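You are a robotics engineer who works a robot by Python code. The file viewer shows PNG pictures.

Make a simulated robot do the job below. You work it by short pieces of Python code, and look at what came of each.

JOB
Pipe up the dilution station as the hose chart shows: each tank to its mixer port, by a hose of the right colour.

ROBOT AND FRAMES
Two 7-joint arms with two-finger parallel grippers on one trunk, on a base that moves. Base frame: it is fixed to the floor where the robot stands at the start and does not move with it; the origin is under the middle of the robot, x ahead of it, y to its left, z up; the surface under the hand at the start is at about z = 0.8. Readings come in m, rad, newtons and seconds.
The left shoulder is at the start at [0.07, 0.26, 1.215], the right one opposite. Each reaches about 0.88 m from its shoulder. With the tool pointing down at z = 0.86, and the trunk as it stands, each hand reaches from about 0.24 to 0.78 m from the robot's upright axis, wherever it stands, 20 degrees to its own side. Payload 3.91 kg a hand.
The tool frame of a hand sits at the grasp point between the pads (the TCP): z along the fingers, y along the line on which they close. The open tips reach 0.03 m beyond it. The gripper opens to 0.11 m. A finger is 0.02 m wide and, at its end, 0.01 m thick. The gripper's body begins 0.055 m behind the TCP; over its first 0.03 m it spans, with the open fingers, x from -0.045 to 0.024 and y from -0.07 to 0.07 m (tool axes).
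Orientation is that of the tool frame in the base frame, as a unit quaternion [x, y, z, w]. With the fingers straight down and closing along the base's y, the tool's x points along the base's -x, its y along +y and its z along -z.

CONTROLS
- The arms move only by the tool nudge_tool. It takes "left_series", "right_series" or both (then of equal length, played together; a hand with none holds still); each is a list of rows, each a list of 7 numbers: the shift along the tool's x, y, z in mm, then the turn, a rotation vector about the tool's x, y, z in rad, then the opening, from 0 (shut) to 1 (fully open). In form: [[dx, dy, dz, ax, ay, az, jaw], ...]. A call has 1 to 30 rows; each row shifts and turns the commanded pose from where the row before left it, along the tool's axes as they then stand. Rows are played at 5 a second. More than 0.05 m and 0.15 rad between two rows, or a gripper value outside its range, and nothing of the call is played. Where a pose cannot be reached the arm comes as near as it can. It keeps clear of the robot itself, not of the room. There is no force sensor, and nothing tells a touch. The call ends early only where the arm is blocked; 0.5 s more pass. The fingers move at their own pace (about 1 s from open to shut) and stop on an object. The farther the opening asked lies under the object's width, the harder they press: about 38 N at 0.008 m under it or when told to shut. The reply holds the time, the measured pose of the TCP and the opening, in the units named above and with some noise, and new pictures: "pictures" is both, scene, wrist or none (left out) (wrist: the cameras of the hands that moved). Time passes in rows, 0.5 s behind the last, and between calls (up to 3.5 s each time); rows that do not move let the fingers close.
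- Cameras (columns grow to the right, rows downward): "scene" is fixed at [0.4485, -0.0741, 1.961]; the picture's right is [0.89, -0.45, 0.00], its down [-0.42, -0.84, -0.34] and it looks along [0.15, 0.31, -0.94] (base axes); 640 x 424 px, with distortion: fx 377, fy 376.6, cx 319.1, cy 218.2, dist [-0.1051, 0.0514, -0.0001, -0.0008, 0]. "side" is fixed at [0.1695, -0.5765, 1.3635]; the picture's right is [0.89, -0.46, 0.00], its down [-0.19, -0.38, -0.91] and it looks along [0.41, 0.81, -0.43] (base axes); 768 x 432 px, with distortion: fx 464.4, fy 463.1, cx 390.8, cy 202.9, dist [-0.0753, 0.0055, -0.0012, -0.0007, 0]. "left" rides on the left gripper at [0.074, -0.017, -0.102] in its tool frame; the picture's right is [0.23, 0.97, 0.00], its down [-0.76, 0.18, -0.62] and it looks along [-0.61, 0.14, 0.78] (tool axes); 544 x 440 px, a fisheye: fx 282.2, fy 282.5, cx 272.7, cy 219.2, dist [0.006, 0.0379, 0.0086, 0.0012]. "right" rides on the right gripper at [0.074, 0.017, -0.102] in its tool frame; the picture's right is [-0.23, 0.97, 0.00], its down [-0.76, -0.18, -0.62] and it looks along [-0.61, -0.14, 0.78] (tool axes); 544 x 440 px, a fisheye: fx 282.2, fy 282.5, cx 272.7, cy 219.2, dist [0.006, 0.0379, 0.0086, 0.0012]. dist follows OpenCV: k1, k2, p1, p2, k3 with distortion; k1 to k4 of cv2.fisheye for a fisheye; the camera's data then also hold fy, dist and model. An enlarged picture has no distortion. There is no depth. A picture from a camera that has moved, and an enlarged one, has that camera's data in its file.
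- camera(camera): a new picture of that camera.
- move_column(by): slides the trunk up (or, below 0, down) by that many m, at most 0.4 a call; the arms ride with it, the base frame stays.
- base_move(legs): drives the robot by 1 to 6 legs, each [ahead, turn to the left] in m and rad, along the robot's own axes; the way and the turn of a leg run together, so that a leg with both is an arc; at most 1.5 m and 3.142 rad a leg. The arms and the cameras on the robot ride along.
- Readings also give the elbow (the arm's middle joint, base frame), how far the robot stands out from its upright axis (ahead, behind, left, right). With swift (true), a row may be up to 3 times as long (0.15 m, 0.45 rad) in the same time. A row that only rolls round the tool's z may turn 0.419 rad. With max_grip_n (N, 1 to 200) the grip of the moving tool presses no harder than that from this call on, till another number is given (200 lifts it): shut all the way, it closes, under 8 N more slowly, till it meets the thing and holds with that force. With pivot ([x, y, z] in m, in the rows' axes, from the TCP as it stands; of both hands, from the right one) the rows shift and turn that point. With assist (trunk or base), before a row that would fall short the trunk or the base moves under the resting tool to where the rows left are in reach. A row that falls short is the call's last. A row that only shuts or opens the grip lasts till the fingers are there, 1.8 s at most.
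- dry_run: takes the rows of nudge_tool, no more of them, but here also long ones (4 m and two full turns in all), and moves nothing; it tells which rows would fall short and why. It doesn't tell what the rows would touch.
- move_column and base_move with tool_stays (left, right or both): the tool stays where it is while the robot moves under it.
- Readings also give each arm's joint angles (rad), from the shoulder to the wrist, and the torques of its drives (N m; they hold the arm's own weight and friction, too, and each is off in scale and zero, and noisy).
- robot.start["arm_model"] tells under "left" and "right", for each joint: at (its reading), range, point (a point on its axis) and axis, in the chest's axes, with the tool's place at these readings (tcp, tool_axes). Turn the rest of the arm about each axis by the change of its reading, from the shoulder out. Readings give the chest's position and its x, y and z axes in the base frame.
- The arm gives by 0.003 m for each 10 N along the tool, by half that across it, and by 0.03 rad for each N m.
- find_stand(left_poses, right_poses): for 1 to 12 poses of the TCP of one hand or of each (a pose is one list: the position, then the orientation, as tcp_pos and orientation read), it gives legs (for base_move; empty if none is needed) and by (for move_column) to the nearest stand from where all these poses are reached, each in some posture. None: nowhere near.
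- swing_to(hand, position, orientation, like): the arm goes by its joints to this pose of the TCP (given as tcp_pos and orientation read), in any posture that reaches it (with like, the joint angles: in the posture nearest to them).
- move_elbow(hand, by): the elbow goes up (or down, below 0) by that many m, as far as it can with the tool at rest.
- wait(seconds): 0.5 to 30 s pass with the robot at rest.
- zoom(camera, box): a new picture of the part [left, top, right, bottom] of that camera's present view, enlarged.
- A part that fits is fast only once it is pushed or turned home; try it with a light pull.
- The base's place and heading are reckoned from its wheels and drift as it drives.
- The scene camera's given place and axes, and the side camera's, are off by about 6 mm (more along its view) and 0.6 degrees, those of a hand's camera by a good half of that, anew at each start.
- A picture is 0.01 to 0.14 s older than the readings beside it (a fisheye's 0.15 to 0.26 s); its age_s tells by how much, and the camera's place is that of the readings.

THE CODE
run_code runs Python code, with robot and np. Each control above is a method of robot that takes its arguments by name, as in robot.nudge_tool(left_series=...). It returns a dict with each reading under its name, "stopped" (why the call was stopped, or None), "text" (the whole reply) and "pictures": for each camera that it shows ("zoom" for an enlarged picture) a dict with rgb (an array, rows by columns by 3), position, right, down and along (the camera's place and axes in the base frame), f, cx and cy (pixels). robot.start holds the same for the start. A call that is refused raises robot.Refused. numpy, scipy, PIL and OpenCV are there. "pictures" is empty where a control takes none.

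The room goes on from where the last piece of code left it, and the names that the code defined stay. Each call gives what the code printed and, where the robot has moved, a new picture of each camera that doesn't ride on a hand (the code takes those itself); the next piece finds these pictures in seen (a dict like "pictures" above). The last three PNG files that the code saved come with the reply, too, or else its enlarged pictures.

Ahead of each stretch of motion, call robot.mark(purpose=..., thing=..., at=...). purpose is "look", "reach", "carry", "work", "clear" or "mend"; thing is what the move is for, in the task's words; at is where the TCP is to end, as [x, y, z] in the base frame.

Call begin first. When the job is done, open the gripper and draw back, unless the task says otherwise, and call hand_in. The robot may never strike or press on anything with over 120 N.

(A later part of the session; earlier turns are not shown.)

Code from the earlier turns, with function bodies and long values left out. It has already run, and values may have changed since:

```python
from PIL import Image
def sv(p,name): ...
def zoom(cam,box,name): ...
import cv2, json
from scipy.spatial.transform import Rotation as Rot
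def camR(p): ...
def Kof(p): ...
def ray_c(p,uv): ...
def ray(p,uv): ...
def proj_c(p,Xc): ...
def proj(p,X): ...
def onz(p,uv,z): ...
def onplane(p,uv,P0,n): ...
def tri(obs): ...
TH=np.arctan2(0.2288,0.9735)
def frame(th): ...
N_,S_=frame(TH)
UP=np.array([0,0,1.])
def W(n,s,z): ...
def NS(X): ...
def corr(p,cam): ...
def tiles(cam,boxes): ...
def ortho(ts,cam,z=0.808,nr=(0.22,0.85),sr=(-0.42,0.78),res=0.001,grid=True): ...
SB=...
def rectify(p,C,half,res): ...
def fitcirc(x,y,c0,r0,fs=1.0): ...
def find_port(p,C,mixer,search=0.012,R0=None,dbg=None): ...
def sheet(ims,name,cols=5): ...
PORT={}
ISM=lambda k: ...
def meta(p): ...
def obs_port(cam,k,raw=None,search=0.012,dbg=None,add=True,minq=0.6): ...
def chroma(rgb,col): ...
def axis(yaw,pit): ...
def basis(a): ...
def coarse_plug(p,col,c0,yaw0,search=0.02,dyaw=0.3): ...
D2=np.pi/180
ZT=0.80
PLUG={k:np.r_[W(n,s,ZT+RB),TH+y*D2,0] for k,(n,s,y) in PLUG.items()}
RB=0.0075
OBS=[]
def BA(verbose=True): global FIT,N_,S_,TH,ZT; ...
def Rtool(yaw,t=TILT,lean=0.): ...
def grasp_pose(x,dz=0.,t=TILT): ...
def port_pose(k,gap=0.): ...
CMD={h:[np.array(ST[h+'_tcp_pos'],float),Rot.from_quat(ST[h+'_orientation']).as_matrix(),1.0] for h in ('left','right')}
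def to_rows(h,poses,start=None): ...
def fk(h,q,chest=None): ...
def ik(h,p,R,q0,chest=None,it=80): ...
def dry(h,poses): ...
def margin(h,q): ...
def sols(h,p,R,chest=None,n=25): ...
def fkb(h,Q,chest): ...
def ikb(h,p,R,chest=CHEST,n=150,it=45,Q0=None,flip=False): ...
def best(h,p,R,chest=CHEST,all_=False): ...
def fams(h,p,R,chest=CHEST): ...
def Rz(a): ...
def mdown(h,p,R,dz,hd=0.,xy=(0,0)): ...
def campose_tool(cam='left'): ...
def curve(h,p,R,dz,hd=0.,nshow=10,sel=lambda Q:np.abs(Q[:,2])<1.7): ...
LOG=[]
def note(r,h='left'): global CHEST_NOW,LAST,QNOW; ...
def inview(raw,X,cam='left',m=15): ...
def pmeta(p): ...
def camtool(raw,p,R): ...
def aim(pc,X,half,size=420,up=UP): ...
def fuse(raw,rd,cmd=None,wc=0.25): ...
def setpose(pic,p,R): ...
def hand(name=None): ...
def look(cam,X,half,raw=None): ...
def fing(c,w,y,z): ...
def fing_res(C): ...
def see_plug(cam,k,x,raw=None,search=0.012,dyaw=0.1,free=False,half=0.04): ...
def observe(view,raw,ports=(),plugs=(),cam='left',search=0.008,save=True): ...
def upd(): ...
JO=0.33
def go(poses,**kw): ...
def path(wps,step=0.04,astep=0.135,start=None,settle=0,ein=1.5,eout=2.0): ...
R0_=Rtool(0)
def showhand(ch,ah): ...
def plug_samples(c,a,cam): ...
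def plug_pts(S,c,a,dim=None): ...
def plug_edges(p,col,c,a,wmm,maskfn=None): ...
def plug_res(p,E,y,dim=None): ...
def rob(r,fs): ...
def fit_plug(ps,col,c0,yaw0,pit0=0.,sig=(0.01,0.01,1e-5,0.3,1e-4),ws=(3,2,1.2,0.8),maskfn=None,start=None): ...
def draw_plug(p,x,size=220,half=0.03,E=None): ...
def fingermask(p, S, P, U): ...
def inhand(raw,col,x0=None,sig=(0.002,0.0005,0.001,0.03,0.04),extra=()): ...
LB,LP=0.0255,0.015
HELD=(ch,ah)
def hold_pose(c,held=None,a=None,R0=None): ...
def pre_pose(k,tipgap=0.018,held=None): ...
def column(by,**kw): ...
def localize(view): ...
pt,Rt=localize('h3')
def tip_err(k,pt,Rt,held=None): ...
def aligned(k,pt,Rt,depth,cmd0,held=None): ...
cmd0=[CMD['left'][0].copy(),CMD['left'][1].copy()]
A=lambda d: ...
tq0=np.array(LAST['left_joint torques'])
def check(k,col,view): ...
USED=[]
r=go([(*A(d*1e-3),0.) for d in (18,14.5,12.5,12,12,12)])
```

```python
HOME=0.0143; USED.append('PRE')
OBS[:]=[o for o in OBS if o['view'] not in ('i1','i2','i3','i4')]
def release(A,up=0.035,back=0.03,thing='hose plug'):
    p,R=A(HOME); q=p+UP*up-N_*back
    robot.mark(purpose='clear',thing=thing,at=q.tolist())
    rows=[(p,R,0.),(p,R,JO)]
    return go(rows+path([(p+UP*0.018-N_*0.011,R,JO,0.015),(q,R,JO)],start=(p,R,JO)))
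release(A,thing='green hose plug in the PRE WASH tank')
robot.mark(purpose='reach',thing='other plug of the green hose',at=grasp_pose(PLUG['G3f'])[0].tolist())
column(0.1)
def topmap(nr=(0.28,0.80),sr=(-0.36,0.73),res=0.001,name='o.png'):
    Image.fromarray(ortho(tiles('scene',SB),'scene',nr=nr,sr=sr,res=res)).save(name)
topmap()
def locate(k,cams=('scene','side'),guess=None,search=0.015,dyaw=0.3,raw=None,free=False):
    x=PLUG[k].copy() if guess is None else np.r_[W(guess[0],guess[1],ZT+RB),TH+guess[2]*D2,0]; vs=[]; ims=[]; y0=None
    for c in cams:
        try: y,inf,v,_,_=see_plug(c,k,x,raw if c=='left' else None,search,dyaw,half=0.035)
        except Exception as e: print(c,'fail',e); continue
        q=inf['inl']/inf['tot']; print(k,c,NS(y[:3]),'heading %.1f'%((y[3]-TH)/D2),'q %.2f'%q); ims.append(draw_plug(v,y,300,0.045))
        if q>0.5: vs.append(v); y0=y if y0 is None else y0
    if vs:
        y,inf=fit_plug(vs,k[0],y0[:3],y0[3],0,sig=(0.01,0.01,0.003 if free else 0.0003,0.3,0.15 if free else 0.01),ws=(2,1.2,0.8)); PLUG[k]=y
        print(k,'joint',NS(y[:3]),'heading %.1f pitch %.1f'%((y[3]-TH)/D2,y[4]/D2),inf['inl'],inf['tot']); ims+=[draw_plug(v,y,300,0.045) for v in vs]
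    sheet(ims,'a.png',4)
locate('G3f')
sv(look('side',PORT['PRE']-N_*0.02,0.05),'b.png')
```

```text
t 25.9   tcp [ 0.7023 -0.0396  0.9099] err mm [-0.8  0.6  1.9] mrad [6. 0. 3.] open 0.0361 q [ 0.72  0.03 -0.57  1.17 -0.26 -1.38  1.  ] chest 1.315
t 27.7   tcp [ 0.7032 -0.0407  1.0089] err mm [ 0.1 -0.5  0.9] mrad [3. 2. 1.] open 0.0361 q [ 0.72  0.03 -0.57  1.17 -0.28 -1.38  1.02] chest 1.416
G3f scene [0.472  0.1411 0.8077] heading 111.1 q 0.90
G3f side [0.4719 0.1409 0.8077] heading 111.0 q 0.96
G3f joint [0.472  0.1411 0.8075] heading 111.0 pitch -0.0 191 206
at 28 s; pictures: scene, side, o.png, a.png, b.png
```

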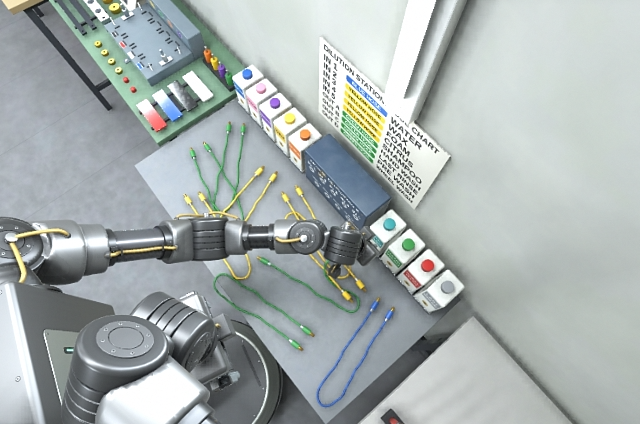

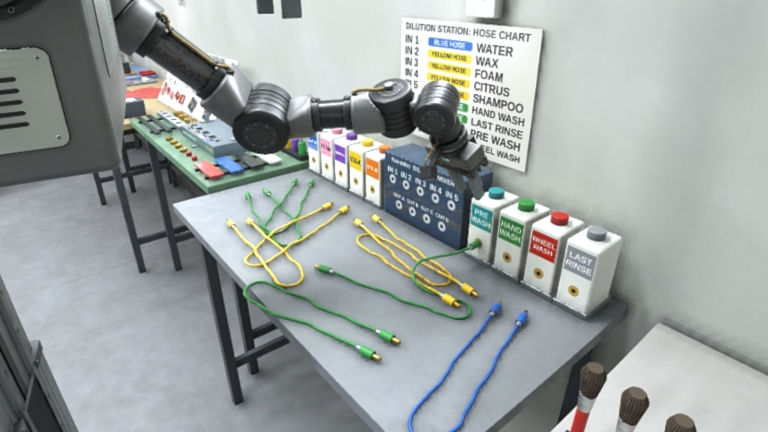

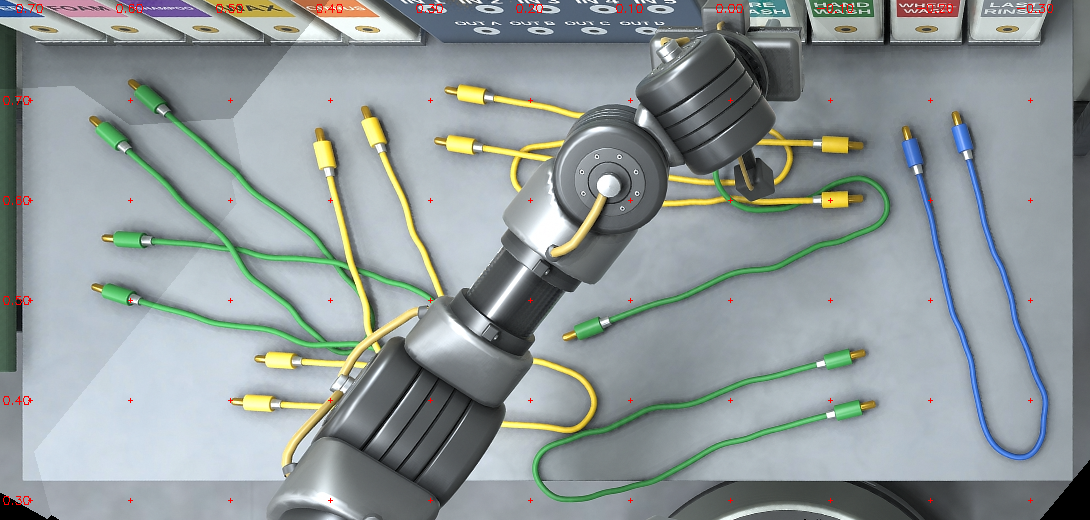

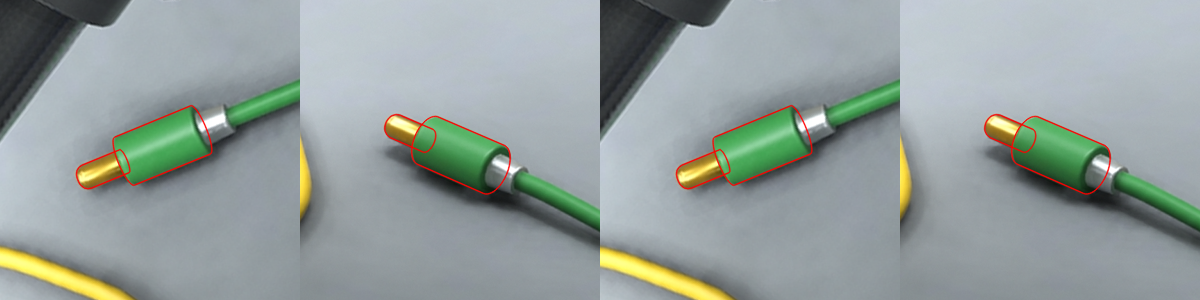

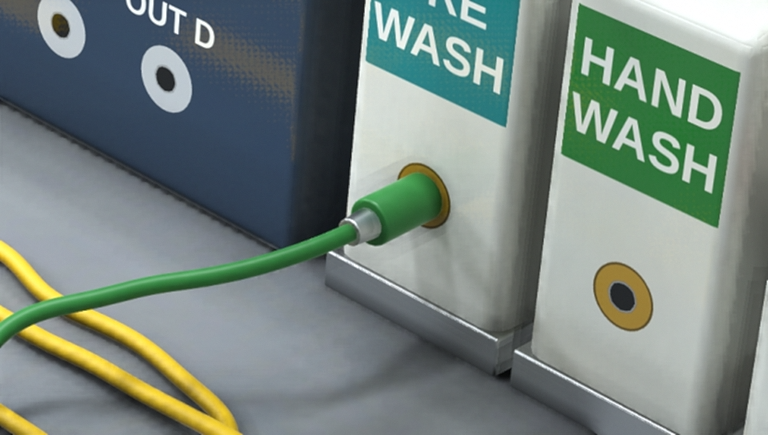

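```python
x=PLUG['G3f']; pg,Rg=grasp_pose(x)
def descend(pg,Rg,jaw=JO): return [(pg+UP*0.022,Rg,jaw),(pg,Rg,jaw,0.012)]
pa=path([(pg+UP*0.085+N_*0.05-S_*0.04,Rtool(TH+45*D2,24*D2),JO),(pg+UP*0.045,Rtool(TH+85*D2,22*D2),JO),(pg+UP*0.02,Rtool(x[3],25*D2),JO),(pg,Rg,JO,0.01)],settle=1)
t=dry('left',pa)['text']; print(len(pa),t)
def grip(col):
    global HELD
    p,R=CMD['left'][:2]; go([(p,R,0.)]); h=hand('h')
    ch,ah,y,inf,v=inhand(h,col); print(showhand(ch,ah),inf['inl'],inf['n'],inf['tot']); Image.fromarray(draw_plug(v,y,450,0.03,inf['E'][0])).save('a.png'); HELD=(ch,ah)
def pick(pa,col):
    global HELD
    p,R=pa[-1][:2]; r=go(pa+[(p,R,0.)]); h=hand('h')
    ch,ah,y,inf,v=inhand(h,col); print(showhand(ch,ah),inf['inl'],inf['n'],inf['tot']); Image.fromarray(draw_plug(v,y,450,0.03,inf['E'][0])).save('a.png'); HELD=(ch,ah)
if 'every row' in t:
    robot.mark(purpose='reach',thing='other plug of the green hose',at=pg.tolist())
    pick(pa,'G')
```

```text
20 every row is in reach
t 32.6   tcp [0.4771 0.128  0.8345] err mm [ 0.2 -0.5  2.5] mrad [ 2.  1. -2.] open 0.0142 q [ 0.37  0.13 -0.78  1.18  0.52 -1.92  2.25] chest 1.415
ahead 13.4 left -0.3 below 25.4 mm, yaw 0.2 pitch -0.1 deg 61 63 84
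at 33 s; pictures: scene, side, h.png, a.png
```

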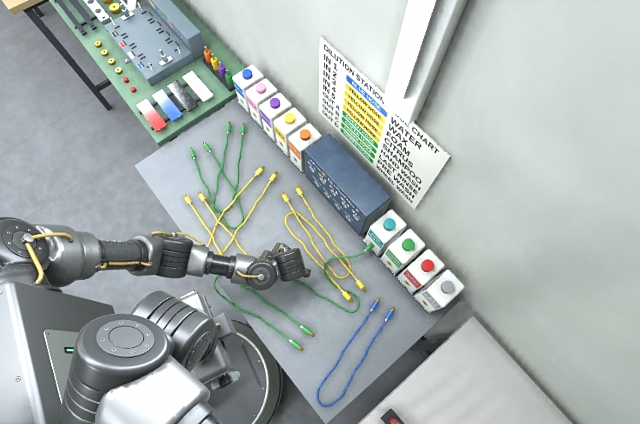

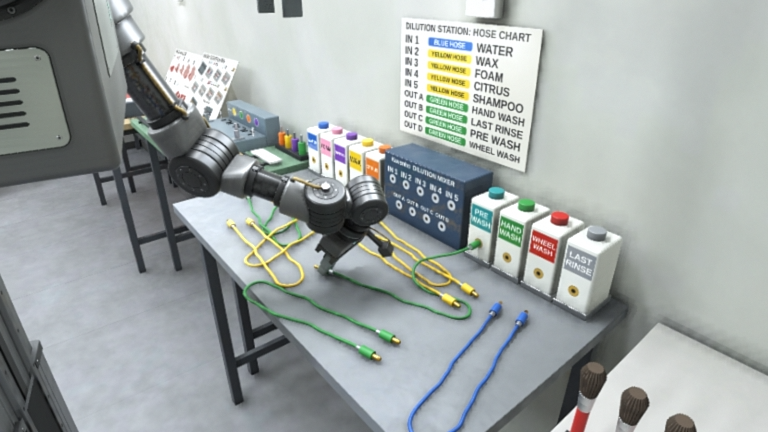

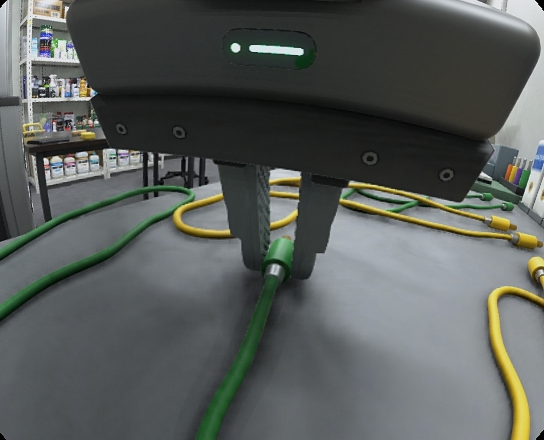

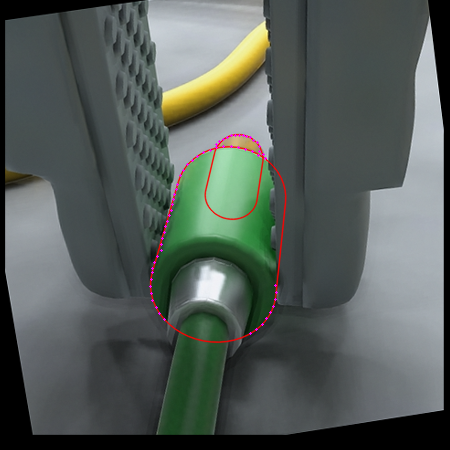

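```python
CMD['left'][0]=CMD['left'][0]+UP*0.0014   # my record of the commanded pose had drifted by this much
pg,Rg=CMD['left'][:2]; p1,R1=pre_pose('C')
pb=path([(pg+UP*0.022,Rtool(x[3]-10*D2,26*D2),0),(pg+UP*0.06+N_*0.04,Rtool(TH+55*D2),0),(p1+UP*0.035-N_*0.06,Rtool(TH+12*D2),0),(p1,R1,0,0.03)],settle=1)
t=dry('left',pb)['text']; print(len(pb),t)
def measure(k,col,ba=False):
    global PT,RT_,A,MEAS
    view='v%d'%len(LOG); h=hand('h'); observe(view,h,[q for q in PORT if q not in USED],[],save=False,search=0.006)
    if ba: BA(False); upd()
    pt,Rt=localize(view)
    if not ba: OBS[:]=[o for o in OBS if o['view']!=view]
    print('true-cmd',np.round(NS(pt-CMD['left'][0])*1e3,1),np.round(Rot.from_matrix(CMD['left'][1].T@Rt).as_rotvec()*1e3))
    ch,ah,y,inf,v=inhand(h,col,HELD,sig=(0.001,0.0003,0.0007,0.008,0.025)); MEAS=(ch,ah); print('now  ',showhand(ch,ah),inf['inl'],inf['n'],inf['tot']); print('grasp',showhand(*HELD))
    tip_err(k,pt,Rt); tip_err(k,pt,Rt,(ch,ah))
    CMD['left'][:2]=[pt,Rt]; PT,RT_=pt,Rt
    p,R=h['tcp']; yh=np.r_[p+R@HELD[0],np.arctan2(*(R@HELD[1])[1::-1]),np.arcsin((R@HELD[1])[2])]
    ys=np.r_[pt+Rt@HELD[0],yh[3:]]; vs=aim(corr(look('side',ys[:3],0.05),'side'),ys[:3]+N_*0.01,0.05,480)
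    # the port as predicted, drawn into the hand picture
    ph=np.linspace(0,2*np.pi,60)[:,None]; C=p+R@(Rt.T@(PORT[k]-pt)); v['rgb']=v['rgb'].copy()
    for rr in (0.0047,0.012 if ISM(k) else 0.011): cv2.polylines(v['rgb'],[(proj(v,C+rr*(np.cos(ph)*S_+np.sin(ph)*UP))*16).astype(np.int32)],True,(0,255,255),1,cv2.LINE_AA,4)
    sheet([draw_plug(v,yh,520,0.03),draw_plug(vs,ys,520,0.045)],'a.png',2)
if 'every row' in t:
    robot.mark(purpose='carry',thing='green hose plug to OUT C',at=p1.tolist())
    go(pb); measure('C','G',ba=True)
```

```text
18 every row is in reach
t 37.2   tcp [0.6981 0.1266 0.8687] err mm [-1.4 -0.  -1. ] mrad [ 2. -0. -2.] open 0.0141 q [ 0.55  0.31 -0.61  1.07 -0.33 -0.96  1.07] chest 1.415
A [ 0.7 -1.3] 12.08 | D [ 0.6 -1.4] 12.09 | CITRUS [ 0.7 -1.3] 10.9 | WAX [ 0.8 -1.3] 10.89 | 
localize n 4 d mm [ 0.07 -0.42  0.91] mrad [ 0.1 -0.2 -0.1] cost 3.0
true-cmd [-1.6 -0.7 -0.9] [ 1.  0. -3.]
now   ahead 13.3 left -0.1 below 25.4 mm, yaw 0.6 pitch -0.3 deg 58 60 82
grasp ahead 13.4 left -0.3 below 25.4 mm, yaw 0.2 pitch -0.1 deg
tip to port: n -19.7 s -0.90 z -0.43 mm; yaw 0.10 pitch -0.02 deg
tip to port: n -19.8 s -0.59 z -0.56 mm; yaw 0.49 pitch -0.30 deg
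at 37 s; pictures: scene, side, h.png, a.png
```

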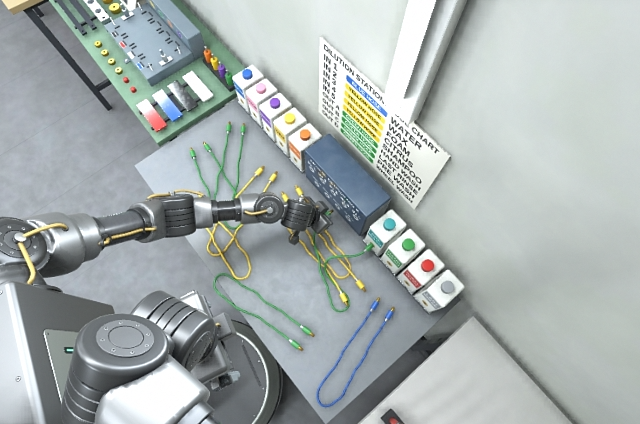

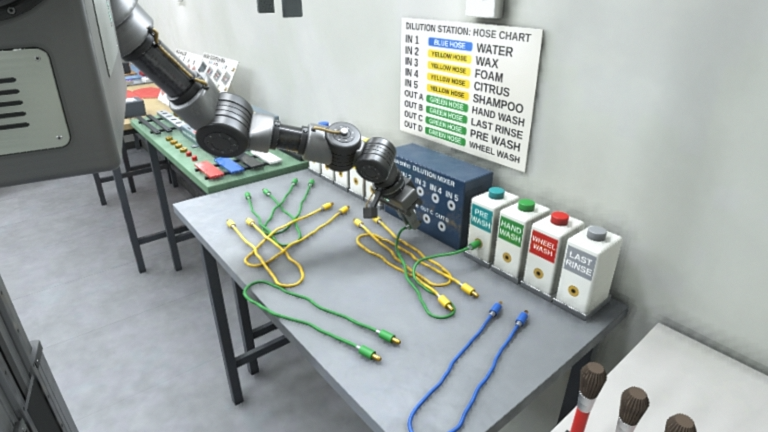

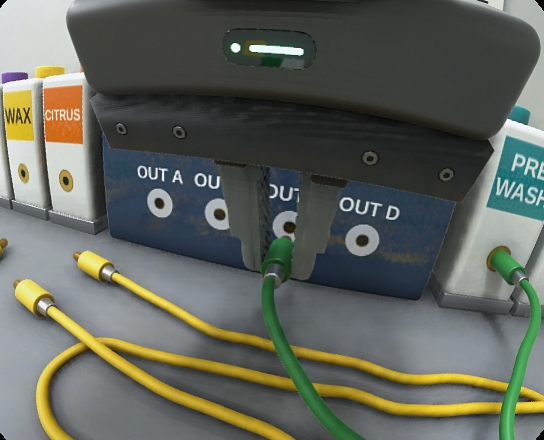

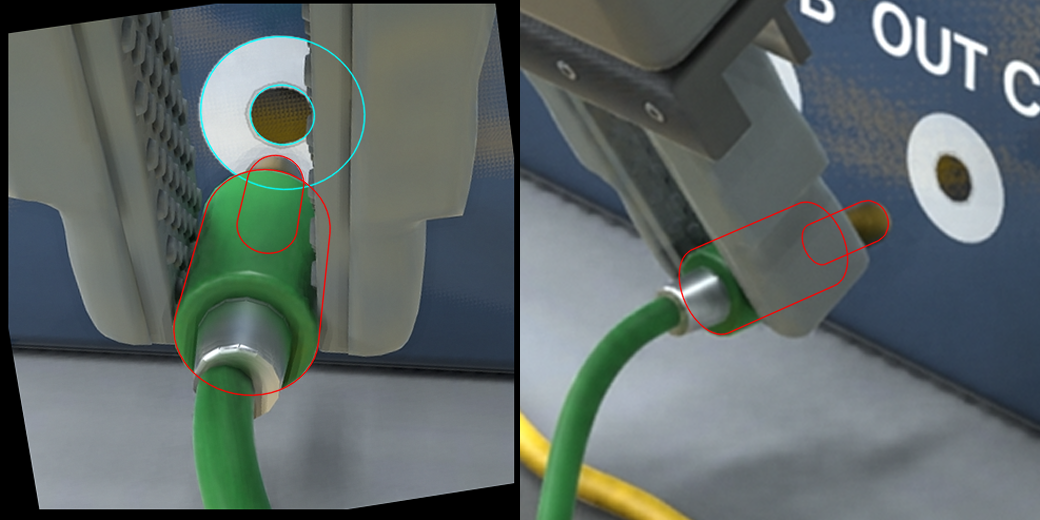

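```python
def depth_now(k,col):
    view='c%d'%len(LOG); h=hand(); 
    import io,contextlib
    with contextlib.redirect_stdout(io.StringIO()):
        observe(view,h,[q for q in PORT if q not in USED and q!=k],[],save=False,search=0.006); p,R=localize(view); n=sum(o['view']==view for o in OBS)
    OBS[:]=[o for o in OBS if o['view']!=view]
    e=tip_err(k,p,R); pp,RR=h['tcp']; yh=np.r_[pp+RR@HELD[0],np.arctan2(*(RR@HELD[1])[1::-1]),np.arcsin((RR@HELD[1])[2])]
    v=aim(corr(look('left',yh[:3],0.03,h),'left'),yh[:3]+N_*0.005,0.03,480)
    print('   ports seen',n,'torques',LAST['left_joint torques'])
    return e[0],draw_plug(v,yh,420,0.028)
def insert(k,col,name,held=None):
    global A,HELD
    if held is not None: HELD=held
    cmd0=[CMD['left'][0].copy(),CMD['left'][1].copy()]; pt,Rt=PT.copy(),RT_.copy(); hl=HELD
    A=lambda d:aligned(k,pt,Rt,d,cmd0,hl)
    robot.mark(purpose='work',thing='press the hose plug home in '+name,at=A(HOME)[0].tolist())
    r=go([(*A(d*1e-3),0.) for d in (-14,-9,-5,-2,1,4,8,12,15.5,18.5,20.5,21,21)]); d1,i1=depth_now(k,col)
    if d1<0.0132 or r['stopped']: sheet([i1],'a.png',1); print('NOT HOME'); return False
    robot.mark(purpose='work',thing='light pull on the hose plug in '+name,at=A(0.012)[0].tolist())
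    go([(*A(d*1e-3),0.) for d in (16.5,13,11.8,11.8,11.8)]); d2,i2=depth_now(k,col); sheet([i1,i2],'a.png',2)
    ok=d2>0.0132 and d1-d2<0.0008; print('HOLDS' if ok else 'CHECK'); return ok
def mix(h1,h2,w=0.5):
    a=h1[1]*(1-w)+h2[1]*w; return h1[0]*(1-w)+h2[0]*w,a/np.linalg.norm(a)
ok=insert('C','G','OUT C',mix(HELD,MEAS))
```

```text
t 40.0   tcp [0.7312 0.1261 0.8709] err mm [-7.4 -0.6  1.7] mrad [-1. 15.  5.] open 0.0141 q [ 0.66  0.26 -0.6   0.85 -0.34 -0.86  1.01] chest 1.414
tip to port: n 13.8 s -0.20 z 0.41 mm; yaw -0.31 pitch -0.83 deg
   ports seen 4 torques [25.5, 4.42, 4.9, 6.53, 3.21, 1.66, 0.12]
t 41.1   tcp [0.7308 0.1263 0.8704] err mm [ 1.4 -0.4  1.2] mrad [4. 1. 3.] open 0.0141 q [ 0.64  0.27 -0.6   0.89 -0.33 -0.87  1.02] chest 1.414
tip to port: n 13.8 s -0.16 z 0.55 mm; yaw -0.29 pitch -0.04 deg
   ports seen 4 torques [17.24, 2.65, 2.83, 4.47, 1.0, -0.43, 0.17]
HOLDS
at 41 s; pictures: scene, side, a.png
```

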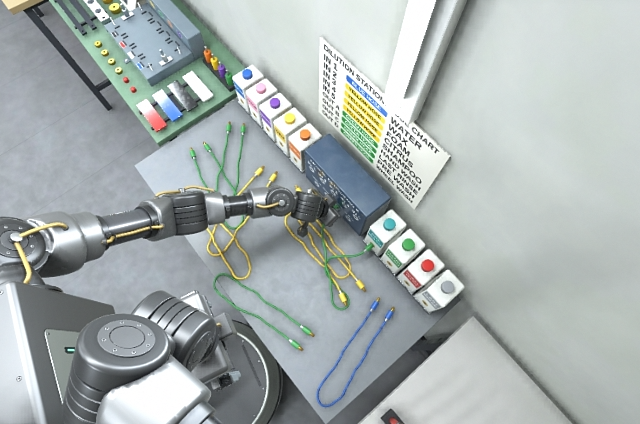

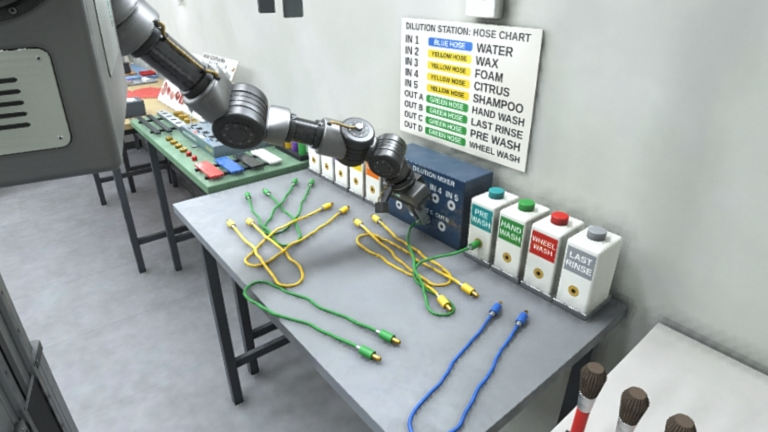

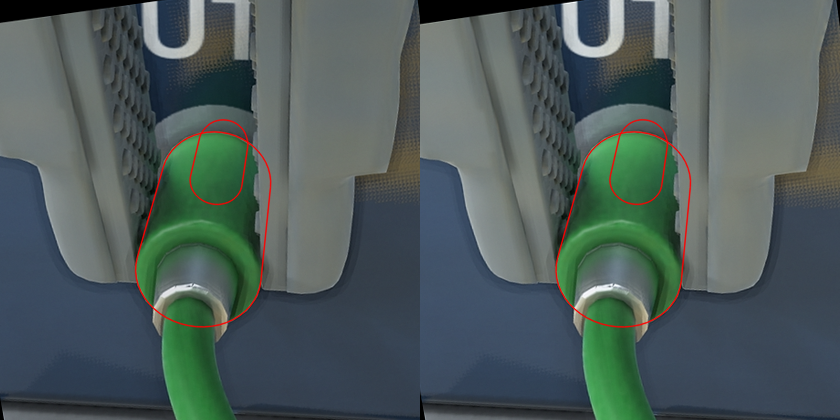

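```python
USED.append('C'); HOME=0.014
locate('G4r')
def leave(A):
    p,R=A(HOME); rows=[(p,R,0.),(p,R,JO)]; wps=[(p+UP*0.018-N_*0.011,R,JO,0.015),(p+UP*0.04-N_*0.035,R,JO,0.03)]
    return rows,wps,(p,R,JO)
def leave_and_pick(A,k,mid,thing,left_thing,jaw=JO,pose=None,run=True,tail=None):
    rows,wps,s0=leave(A); pg,Rg=pose or grasp_pose(PLUG[k])
    pa=path(wps+mid(pg,Rg)+(tail or descend(pg,Rg,jaw)),start=s0,settle=1); al=rows+pa; nn=int(np.ceil(len(al)/30)); t=dry('left',al[::-1][::nn][::-1])['text']; print(len(al),t)
    if 'every row' not in t or not run: return False
    i=next(i for i,q in enumerate(pa) if q[0][2]-s0[0][2]>0.035)+1
    robot.mark(purpose='clear',thing=left_thing,at=pa[i-1][0].tolist()); r=go(rows+pa[:i])
    if r['stopped']: return False
    robot.mark(purpose='reach',thing=thing,at=pa[-1][0].tolist()); pick(pa[i:],k[0]); return True
x=PLUG['G4r']
leave_and_pick(A,'G4r',lambda pg,Rg:[(W(0.58,-0.02,0.94),Rtool(TH-35*D2),JO),(pg+UP*0.055,Rtool(x[3]+6*D2),JO)],'plug of the second green hose','green hose plug in OUT C')
```

```text
G4r scene [ 0.441  -0.1077  0.8073] heading -75.9 q 0.97
G4r side [ 0.4412 -0.1084  0.8073] heading -75.8 q 1.00
G4r joint [ 0.4411 -0.1078  0.8072] heading -75.9 pitch -0.0 171 214
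19 every row is in reach
t 44.0   tcp [0.6984 0.1269 0.9107] err mm [0.8 0.2 2. ] mrad [-0. -4.  6.] open 0.036 q [ 0.54  0.34 -0.54  1.22 -0.44 -1.07  1.12] chest 1.415
t 47.7   tcp [ 0.4376 -0.093   0.8325] err mm [-0.2  1.6  0.8] mrad [-2.  3.  3.] open 0.0142 q [ 0.37  0.2  -0.88  1.38 -0.71 -0.76  0.51] chest 1.416
ahead 15.7 left -0.1 below 24.4 mm, yaw 0.4 pitch 0.1 deg 56 59 82
at 48 s; pictures: scene, side, h.png, a.png
```

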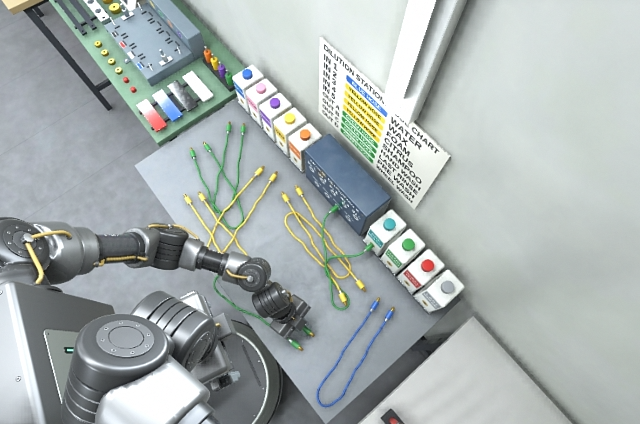

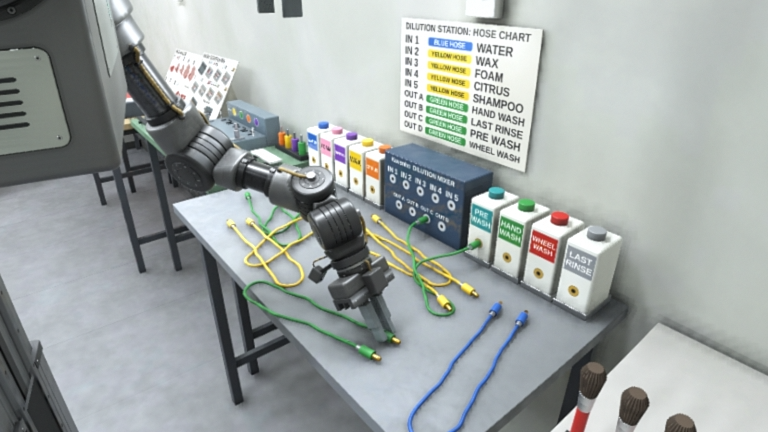

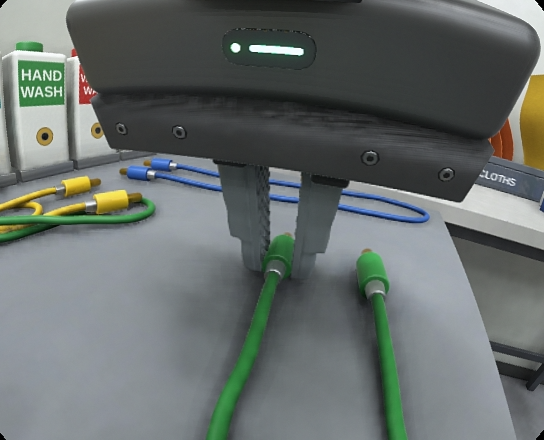

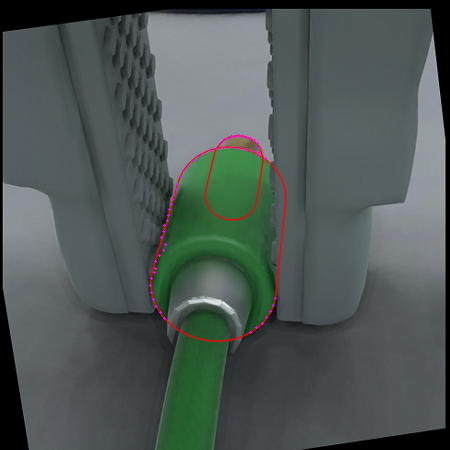

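```python
def carry(k,col,wps,name,ba=False,run=True):
    p1,R1=pre_pose(k); pb=path(wps(p1,R1)+[(p1,R1,0,0.03)],settle=1); nn=int(np.ceil(len(pb)/30)); t=dry('left',pb[::-1][::nn][::-1])['text']; print(len(pb),t)
    if 'every row' in t and run:
        robot.mark(purpose='carry',thing=name,at=p1.tolist()); r=go(pb)
        if not r['stopped']: measure(k,col,ba)
pg,Rg=CMD['left'][:2]
carry('D','G',lambda p1,R1:[(pg+UP*0.03,Rtool(x[3]+5*D2),0,0.025),(W(0.53,-0.02,0.915),Rtool(TH-35*D2),0),(p1+UP*0.035-N_*0.05,Rtool(TH-4*D2),0)],'green hose plug to OUT D',ba=True)
```

```text
14 every row is in reach
t 51.0   tcp [0.6962 0.0763 0.8686] err mm [-1.2  1.8  0.4] mrad [-1.  5.  5.] open 0.0142 q [ 0.59  0.22 -0.65  1.   -0.25 -0.98  1.03] chest 1.416
IN1 [1. 0.] 12.09 | A [ 1.3 -0. ] 12.11 | B [ 1.2 -0.1] 12.1 | CITRUS [1.6 0.1] 10.92 | HAND [ 1.3 -0.5] 10.96 | 
localize n 5 d mm [-0.01 -0.8   0.16] mrad [ 1.3 -0.3 -0.1] cost 4.6
true-cmd [-0.8  1.1  0.7] [2. 4. 7.]
now   ahead 15.9 left -0.1 below 24.4 mm, yaw 0.6 pitch -0.2 deg 58 59 82
grasp ahead 15.7 left -0.1 below 24.4 mm, yaw 0.4 pitch 0.1 deg
tip to port: n -19.0 s 0.63 z 0.57 mm; yaw -0.42 pitch -0.24 deg
tip to port: n -18.8 s 0.67 z 0.41 mm; yaw -0.25 pitch -0.50 deg
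at 51 s; pictures: scene, side, h.png, a.png
```

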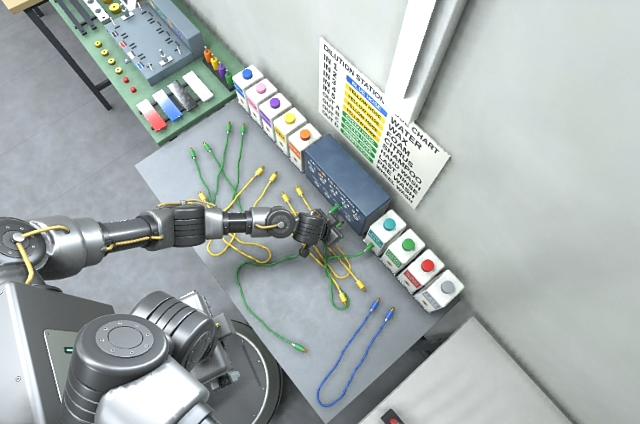

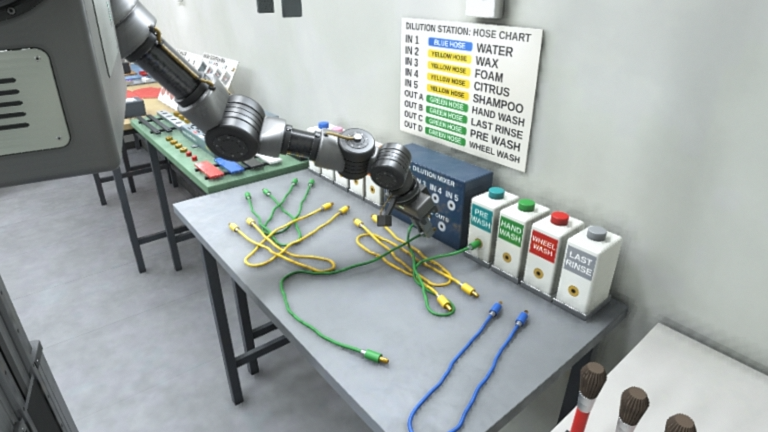

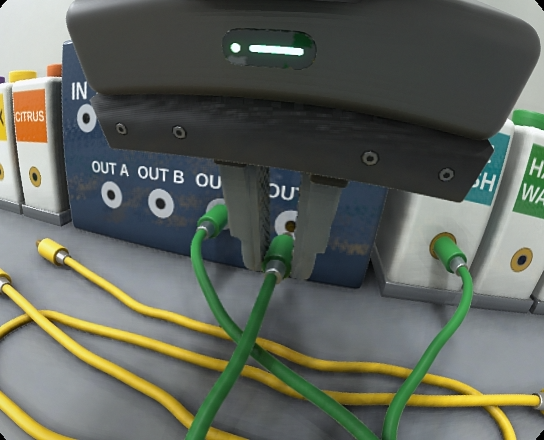

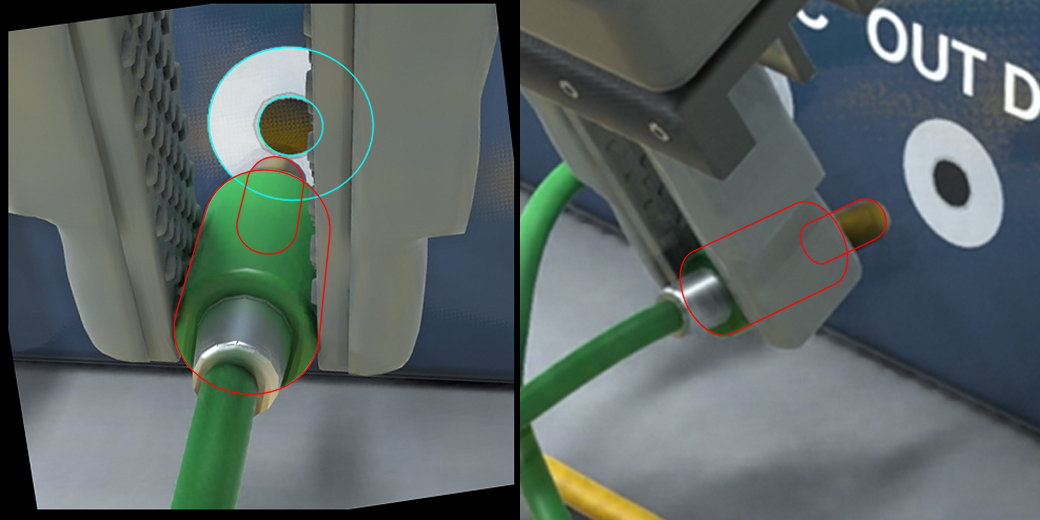

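```python
ok=insert('D','G','OUT D',mix(HELD,MEAS))
topmap()
```

```text
t 53.9   tcp [0.7296 0.0741 0.8692] err mm [-6.8 -0.4  1.1] mrad [-9.  6. -1.] open 0.0142 q [ 0.7   0.16 -0.65  0.76 -0.23 -0.88  0.98] chest 1.416
tip to port: n 14.2 s 0.27 z -0.03 mm; yaw 0.30 pitch -0.34 deg
   ports seen 3 torques [25.68, -0.05, 3.95, 8.14, 2.47, 2.56, 0.13]
t 55.0   tcp [0.7292 0.0741 0.869 ] err mm [ 2.  -0.3  0.9] mrad [ -6. -10.  -4.] open 0.0142 q [ 0.68  0.17 -0.66  0.8  -0.22 -0.89  0.99] chest 1.416
tip to port: n 14.2 s 0.27 z 0.49 mm; yaw 0.39 pitch 0.50 deg
   ports seen 3 torques [17.85, -3.68, 1.75, 6.07, 0.37, 0.6, 0.13]
HOLDS
at 55 s; pictures: scene, side, a.png, o.png
```

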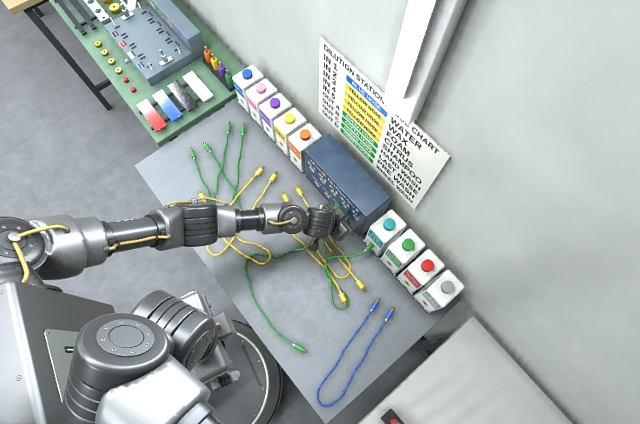

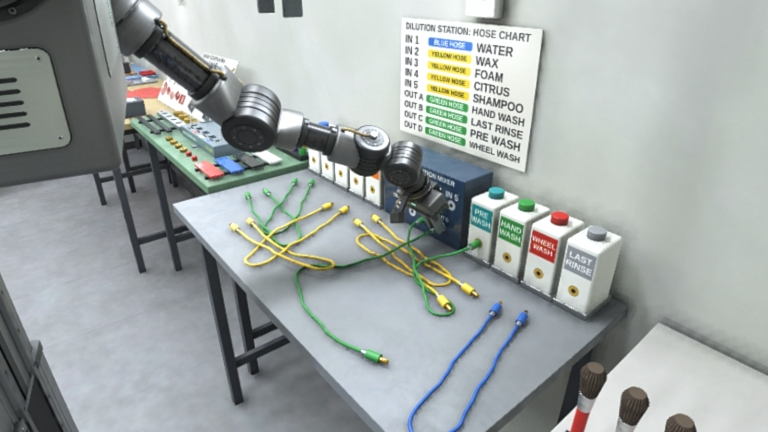

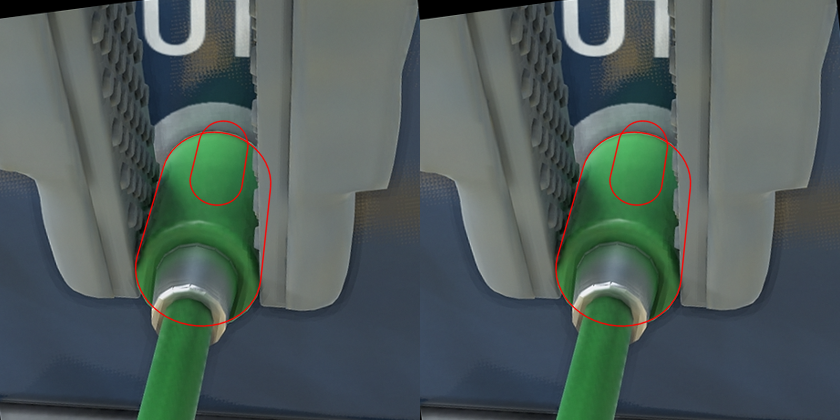

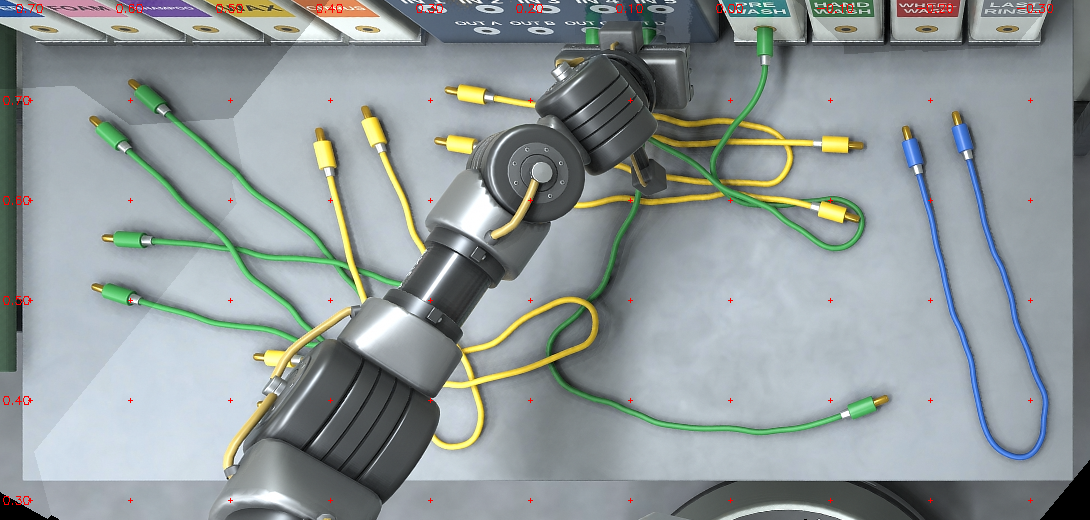

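```python
USED.append('D')
locate('Y2l')
x=PLUG['Y2l']; pg,Rg=grasp_pose(x)
rows,wps,s0=leave(A)
pa=path(wps+[(W(0.64,0.2,0.945),Rtool(TH+6*D2),JO),(pg+UP*0.11,Rg,JO)],start=s0)
t=dry('left',rows+pa)['text']; print(len(pa),t)
if 'every row' in t:
    robot.mark(purpose='clear',thing='green hose plug in OUT D',at=pa[3][0].tolist()); go(rows+pa[:4])
    robot.mark(purpose='reach',thing='plug of the first yellow hose',at=pg.tolist()); go(pa[4:]); r=column(-0.08)
    h=hand('h'); p,R=h['tcp']; print(NS(p-CMD['left'][0])*1e3); CMD['left'][0]=0.3*CMD['left'][0]+0.7*p
    locate('Y2l',('left',),raw=h,search=0.006,dyaw=0.05)
    pg,Rg=grasp_pose(PLUG['Y2l']); pick(path([(pg,Rg,JO,0.012)],settle=1),'Y')
```

```text
Y2l scene [0.6454 0.406  0.8069] heading 13.3 q 0.92
Y2l side [0.6452 0.4054 0.8069] heading 13.9 q 0.90
Y2l joint [0.6455 0.4062 0.8065] heading 13.4 pitch 0.0 184 203
13 every row is in reach
t 57.1   tcp [0.678  0.0855 0.9204] err mm [-0.1 -0.9  0. ] mrad [ 0. -6. -6.] open 0.0363 q [ 0.52  0.27 -0.55  1.29 -0.35 -1.2   1.09] chest 1.416
t 59.5   tcp [0.6294 0.4047 0.942 ] err mm [-3.   1.6  1. ] mrad [ 3. -3. -1.] open 0.0363 q [ 0.16  0.49  0.28  1.5  -0.82 -1.12  1.04] chest 1.416
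t 61.0   tcp [0.63   0.4019 0.8626] err mm [-2.4 -1.2  1.6] mrad [ 1. -6. -3.] open 0.0363 q [ 0.16  0.49  0.27  1.5  -0.83 -1.12  1.06] chest 1.335
[-2.7249 -1.1824  0.78  ]
Y2l left [0.6478 0.4053 0.8065] heading 14.0 q 0.69
Y2l joint [0.6466 0.4051 0.8071] heading 13.7 pitch 0.5 82 91
t 62.9   tcp [0.6346 0.4024 0.8307] err mm [ 1.1  0.5 -0.9] mrad [-1. -2. -5.] open 0.0144 q [ 0.15  0.52  0.17  1.42 -0.66 -1.04  0.99] chest 1.335
ahead 11.9 left -0.0 below 23.8 mm, yaw 0.1 pitch 0.2 deg 60 63 83
at 63 s; pictures: scene, side, h.png, a.png
```

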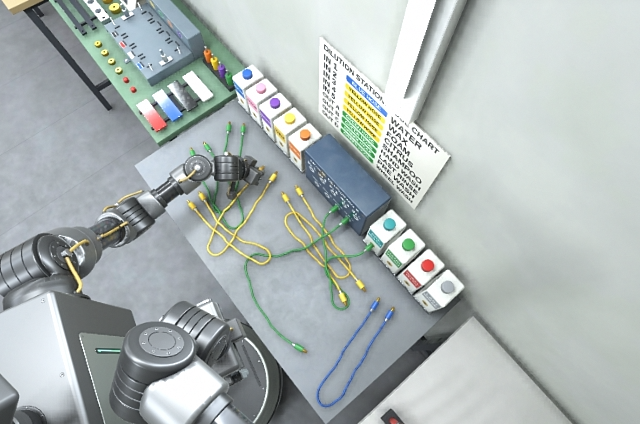

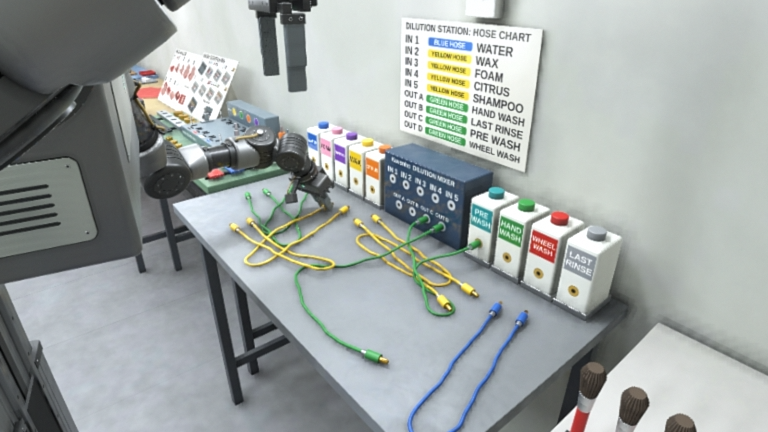

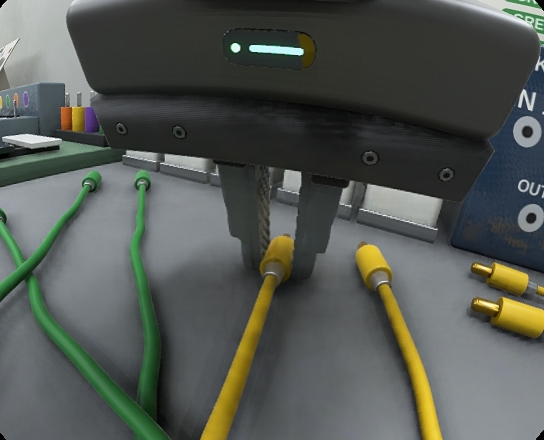

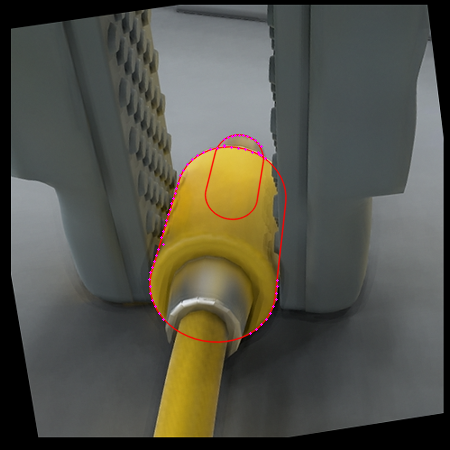

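```python
GF,GH=0.0145,0.025; CH0=R0_.T@np.array([GF,0,-GH])
pg,Rg=CMD['left'][:2]
carry('SHAMPOO','Y',lambda p1,R1:[(pg+UP*0.03+N_*0.003,Rg,0,0.025),(p1+UP*0.012-N_*0.03-S_*0.015,Rtool(TH+2*D2),0)],'yellow hose plug to the SHAMPOO tank',ba=True)
```

```text
7 every row is in reach
t 64.7   tcp [0.6991 0.5011 0.872 ] err mm [-2.3  1.2 -0.5] mrad [ -6.  -3. -10.] open 0.0144 q [ 0.44  0.68  0.24  0.93 -0.87 -0.78  0.67] chest 1.335
CITRUS [-1.1  0.6] 10.93 | WAX [-1.4  0.6] 10.97 | FOAM [-1.5  0.6] 10.98 | WATER [-1.4  0.7] 10.95 | 
localize n 4 d mm [-0.09  0.63 -0.39] mrad [0.4 0.1 0. ] cost 2.4
true-cmd [-2.1  1.2 -1. ] [-6. -3. -9.]
now   ahead 11.7 left -0.1 below 23.6 mm, yaw 0.1 pitch -0.1 deg 47 52 82
grasp ahead 11.9 left -0.0 below 23.8 mm, yaw 0.1 pitch 0.2 deg
tip to port: n -19.8 s 2.39 z -1.25 mm; yaw 0.61 pitch 0.16 deg
tip to port: n -19.9 s 2.39 z -1.22 mm; yaw 0.67 pitch -0.08 deg
at 65 s; pictures: scene, side, h.png, a.png
```

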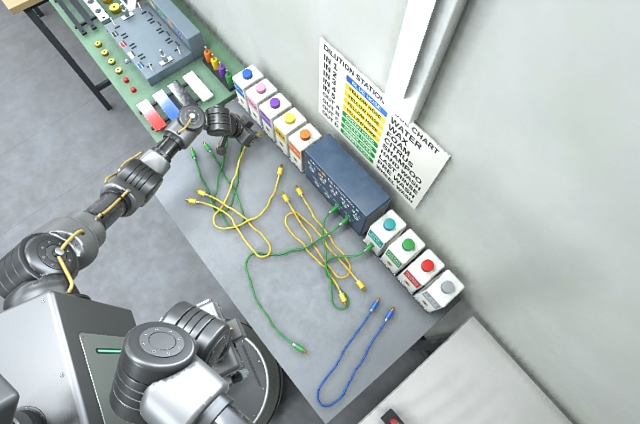

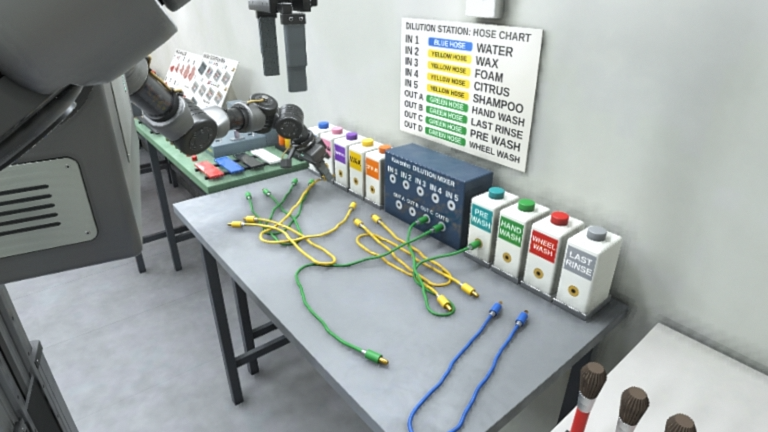

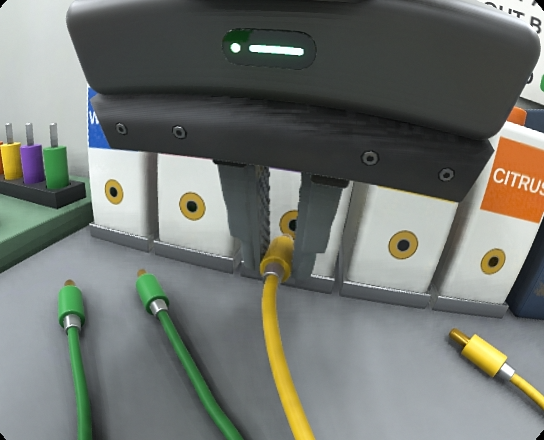

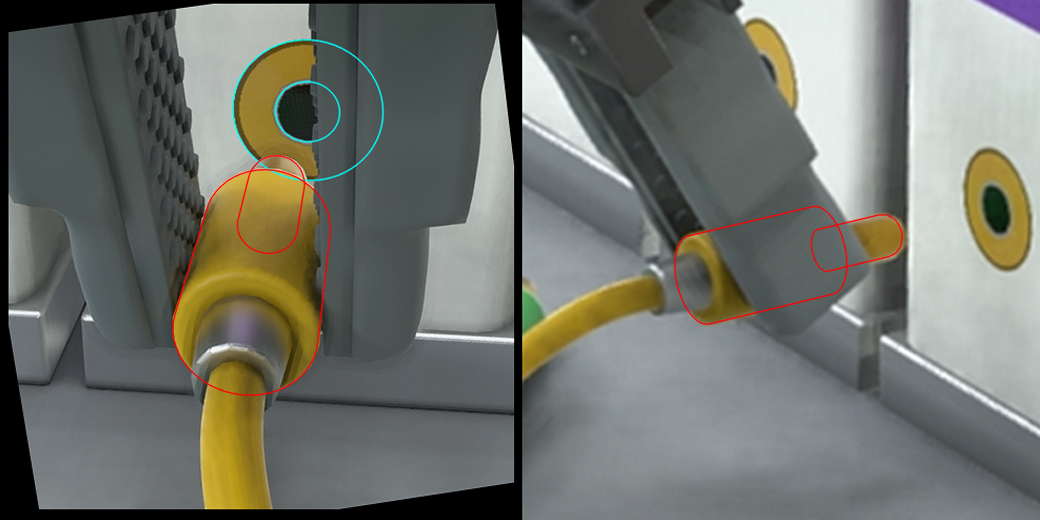

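```python
import io,contextlib
def relocalize(k):
    view='c%d'%len(LOG); h=hand()
    with contextlib.redirect_stdout(io.StringIO()):
        observe(view,h,[q for q in PORT if q not in USED and q!=k],[],save=False,search=0.006); p,R=localize(view); n=sum(o['view']==view for o in OBS)
    OBS[:]=[o for o in OBS if o['view']!=view]; return p,R,n
def insert(k,col,name,held=None,mid=None):
    global A,HELD
    if held is not None: HELD=held
    cmd0=[CMD['left'][0].copy(),CMD['left'][1].copy()]; pt,Rt=PT.copy(),RT_.copy(); hl=HELD
    A=lambda d:aligned(k,pt,Rt,d,cmd0,hl); e=tip_err(k,pt,Rt)
    robot.mark(purpose='work',thing='press the hose plug home in '+name,at=A(HOME)[0].tolist()); ds=(-14,-9,-5,-2,1,4,8,12,15.5,18.5,20.5,21,21)
    if (np.hypot(e[1],e[2])>1.5e-3) if mid is None else mid:
        go([(*A(d*1e-3),0.) for d in (-14,-9,-5.5,-4,-4)]); pt,Rt,n=relocalize(k); print('ports',n,end=' '); tip_err(k,pt,Rt); cmd0=[CMD['left'][0].copy(),CMD['left'][1].copy()]
        A=lambda d:aligned(k,pt,Rt,d,cmd0,hl); ds=(-2.5,-0.5,2,5,8.5,12,15.5,18.5,20.5,21,21)
    r=go([(*A(d*1e-3),0.) for d in ds]); d1,i1=depth_now(k,col)
    if d1<0.0132 or r['stopped']: sheet([i1],'a.png',1); print('NOT HOME'); return False
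    robot.mark(purpose='work',thing='light pull on the hose plug in '+name,at=A(0.012)[0].tolist())
    go([(*A(d*1e-3),0.) for d in (16.5,13,11.5,11.5,11.5)]); d2,i2=depth_now(k,col); sheet([i1,i2],'a.png',2)
    ok=d2>0.0132 and d1-d2<0.0008; print('HOLDS' if ok else 'CHECK'); return ok
ok=insert('SHAMPOO','Y','the SHAMPOO tank',mix(HELD,MEAS))
topmap()
```

```text
tip to port: n -19.8 s 2.39 z -1.23 mm; yaw 0.64 pitch 0.04 deg
t 66.2   tcp [0.7149 0.5    0.874 ] err mm [-0.3  0.9  1.3] mrad [4. 0. 5.] open 0.0144 q [ 0.51  0.68  0.2   0.83 -0.84 -0.76  0.6 ] chest 1.335
ports 4 tip to port: n -3.3 s -0.11 z 0.56 mm; yaw -0.41 pitch -0.01 deg
t 68.5   tcp [0.7335 0.498  0.8736] err mm [-6.  -1.   1.4] mrad [1. 8. 7.] open 0.0144 q [ 0.61  0.67  0.14  0.69 -0.77 -0.74  0.52] chest 1.335
tip to port: n 14.9 s 0.04 z 0.08 mm; yaw -0.00 pitch -0.39 deg
   ports seen 4 torques [19.5, 11.93, 3.64, 9.45, 1.81, 2.35, 0.21]
t 69.6   tcp [0.7332 0.4979 0.8731] err mm [ 3.2 -1.1  0.9] mrad [ 0. -9.  3.] open 0.0144 q [ 0.58  0.68  0.16  0.74 -0.77 -0.74  0.55] chest 1.335
tip to port: n 14.9 s 0.03 z 0.20 mm; yaw 0.24 pitch 0.50 deg
   ports seen 4 torques [12.43, 11.32, 2.19, 5.81, -0.3, -0.21, 0.2]
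HOLDS
at 70 s; pictures: scene, side, a.png, o.png
```

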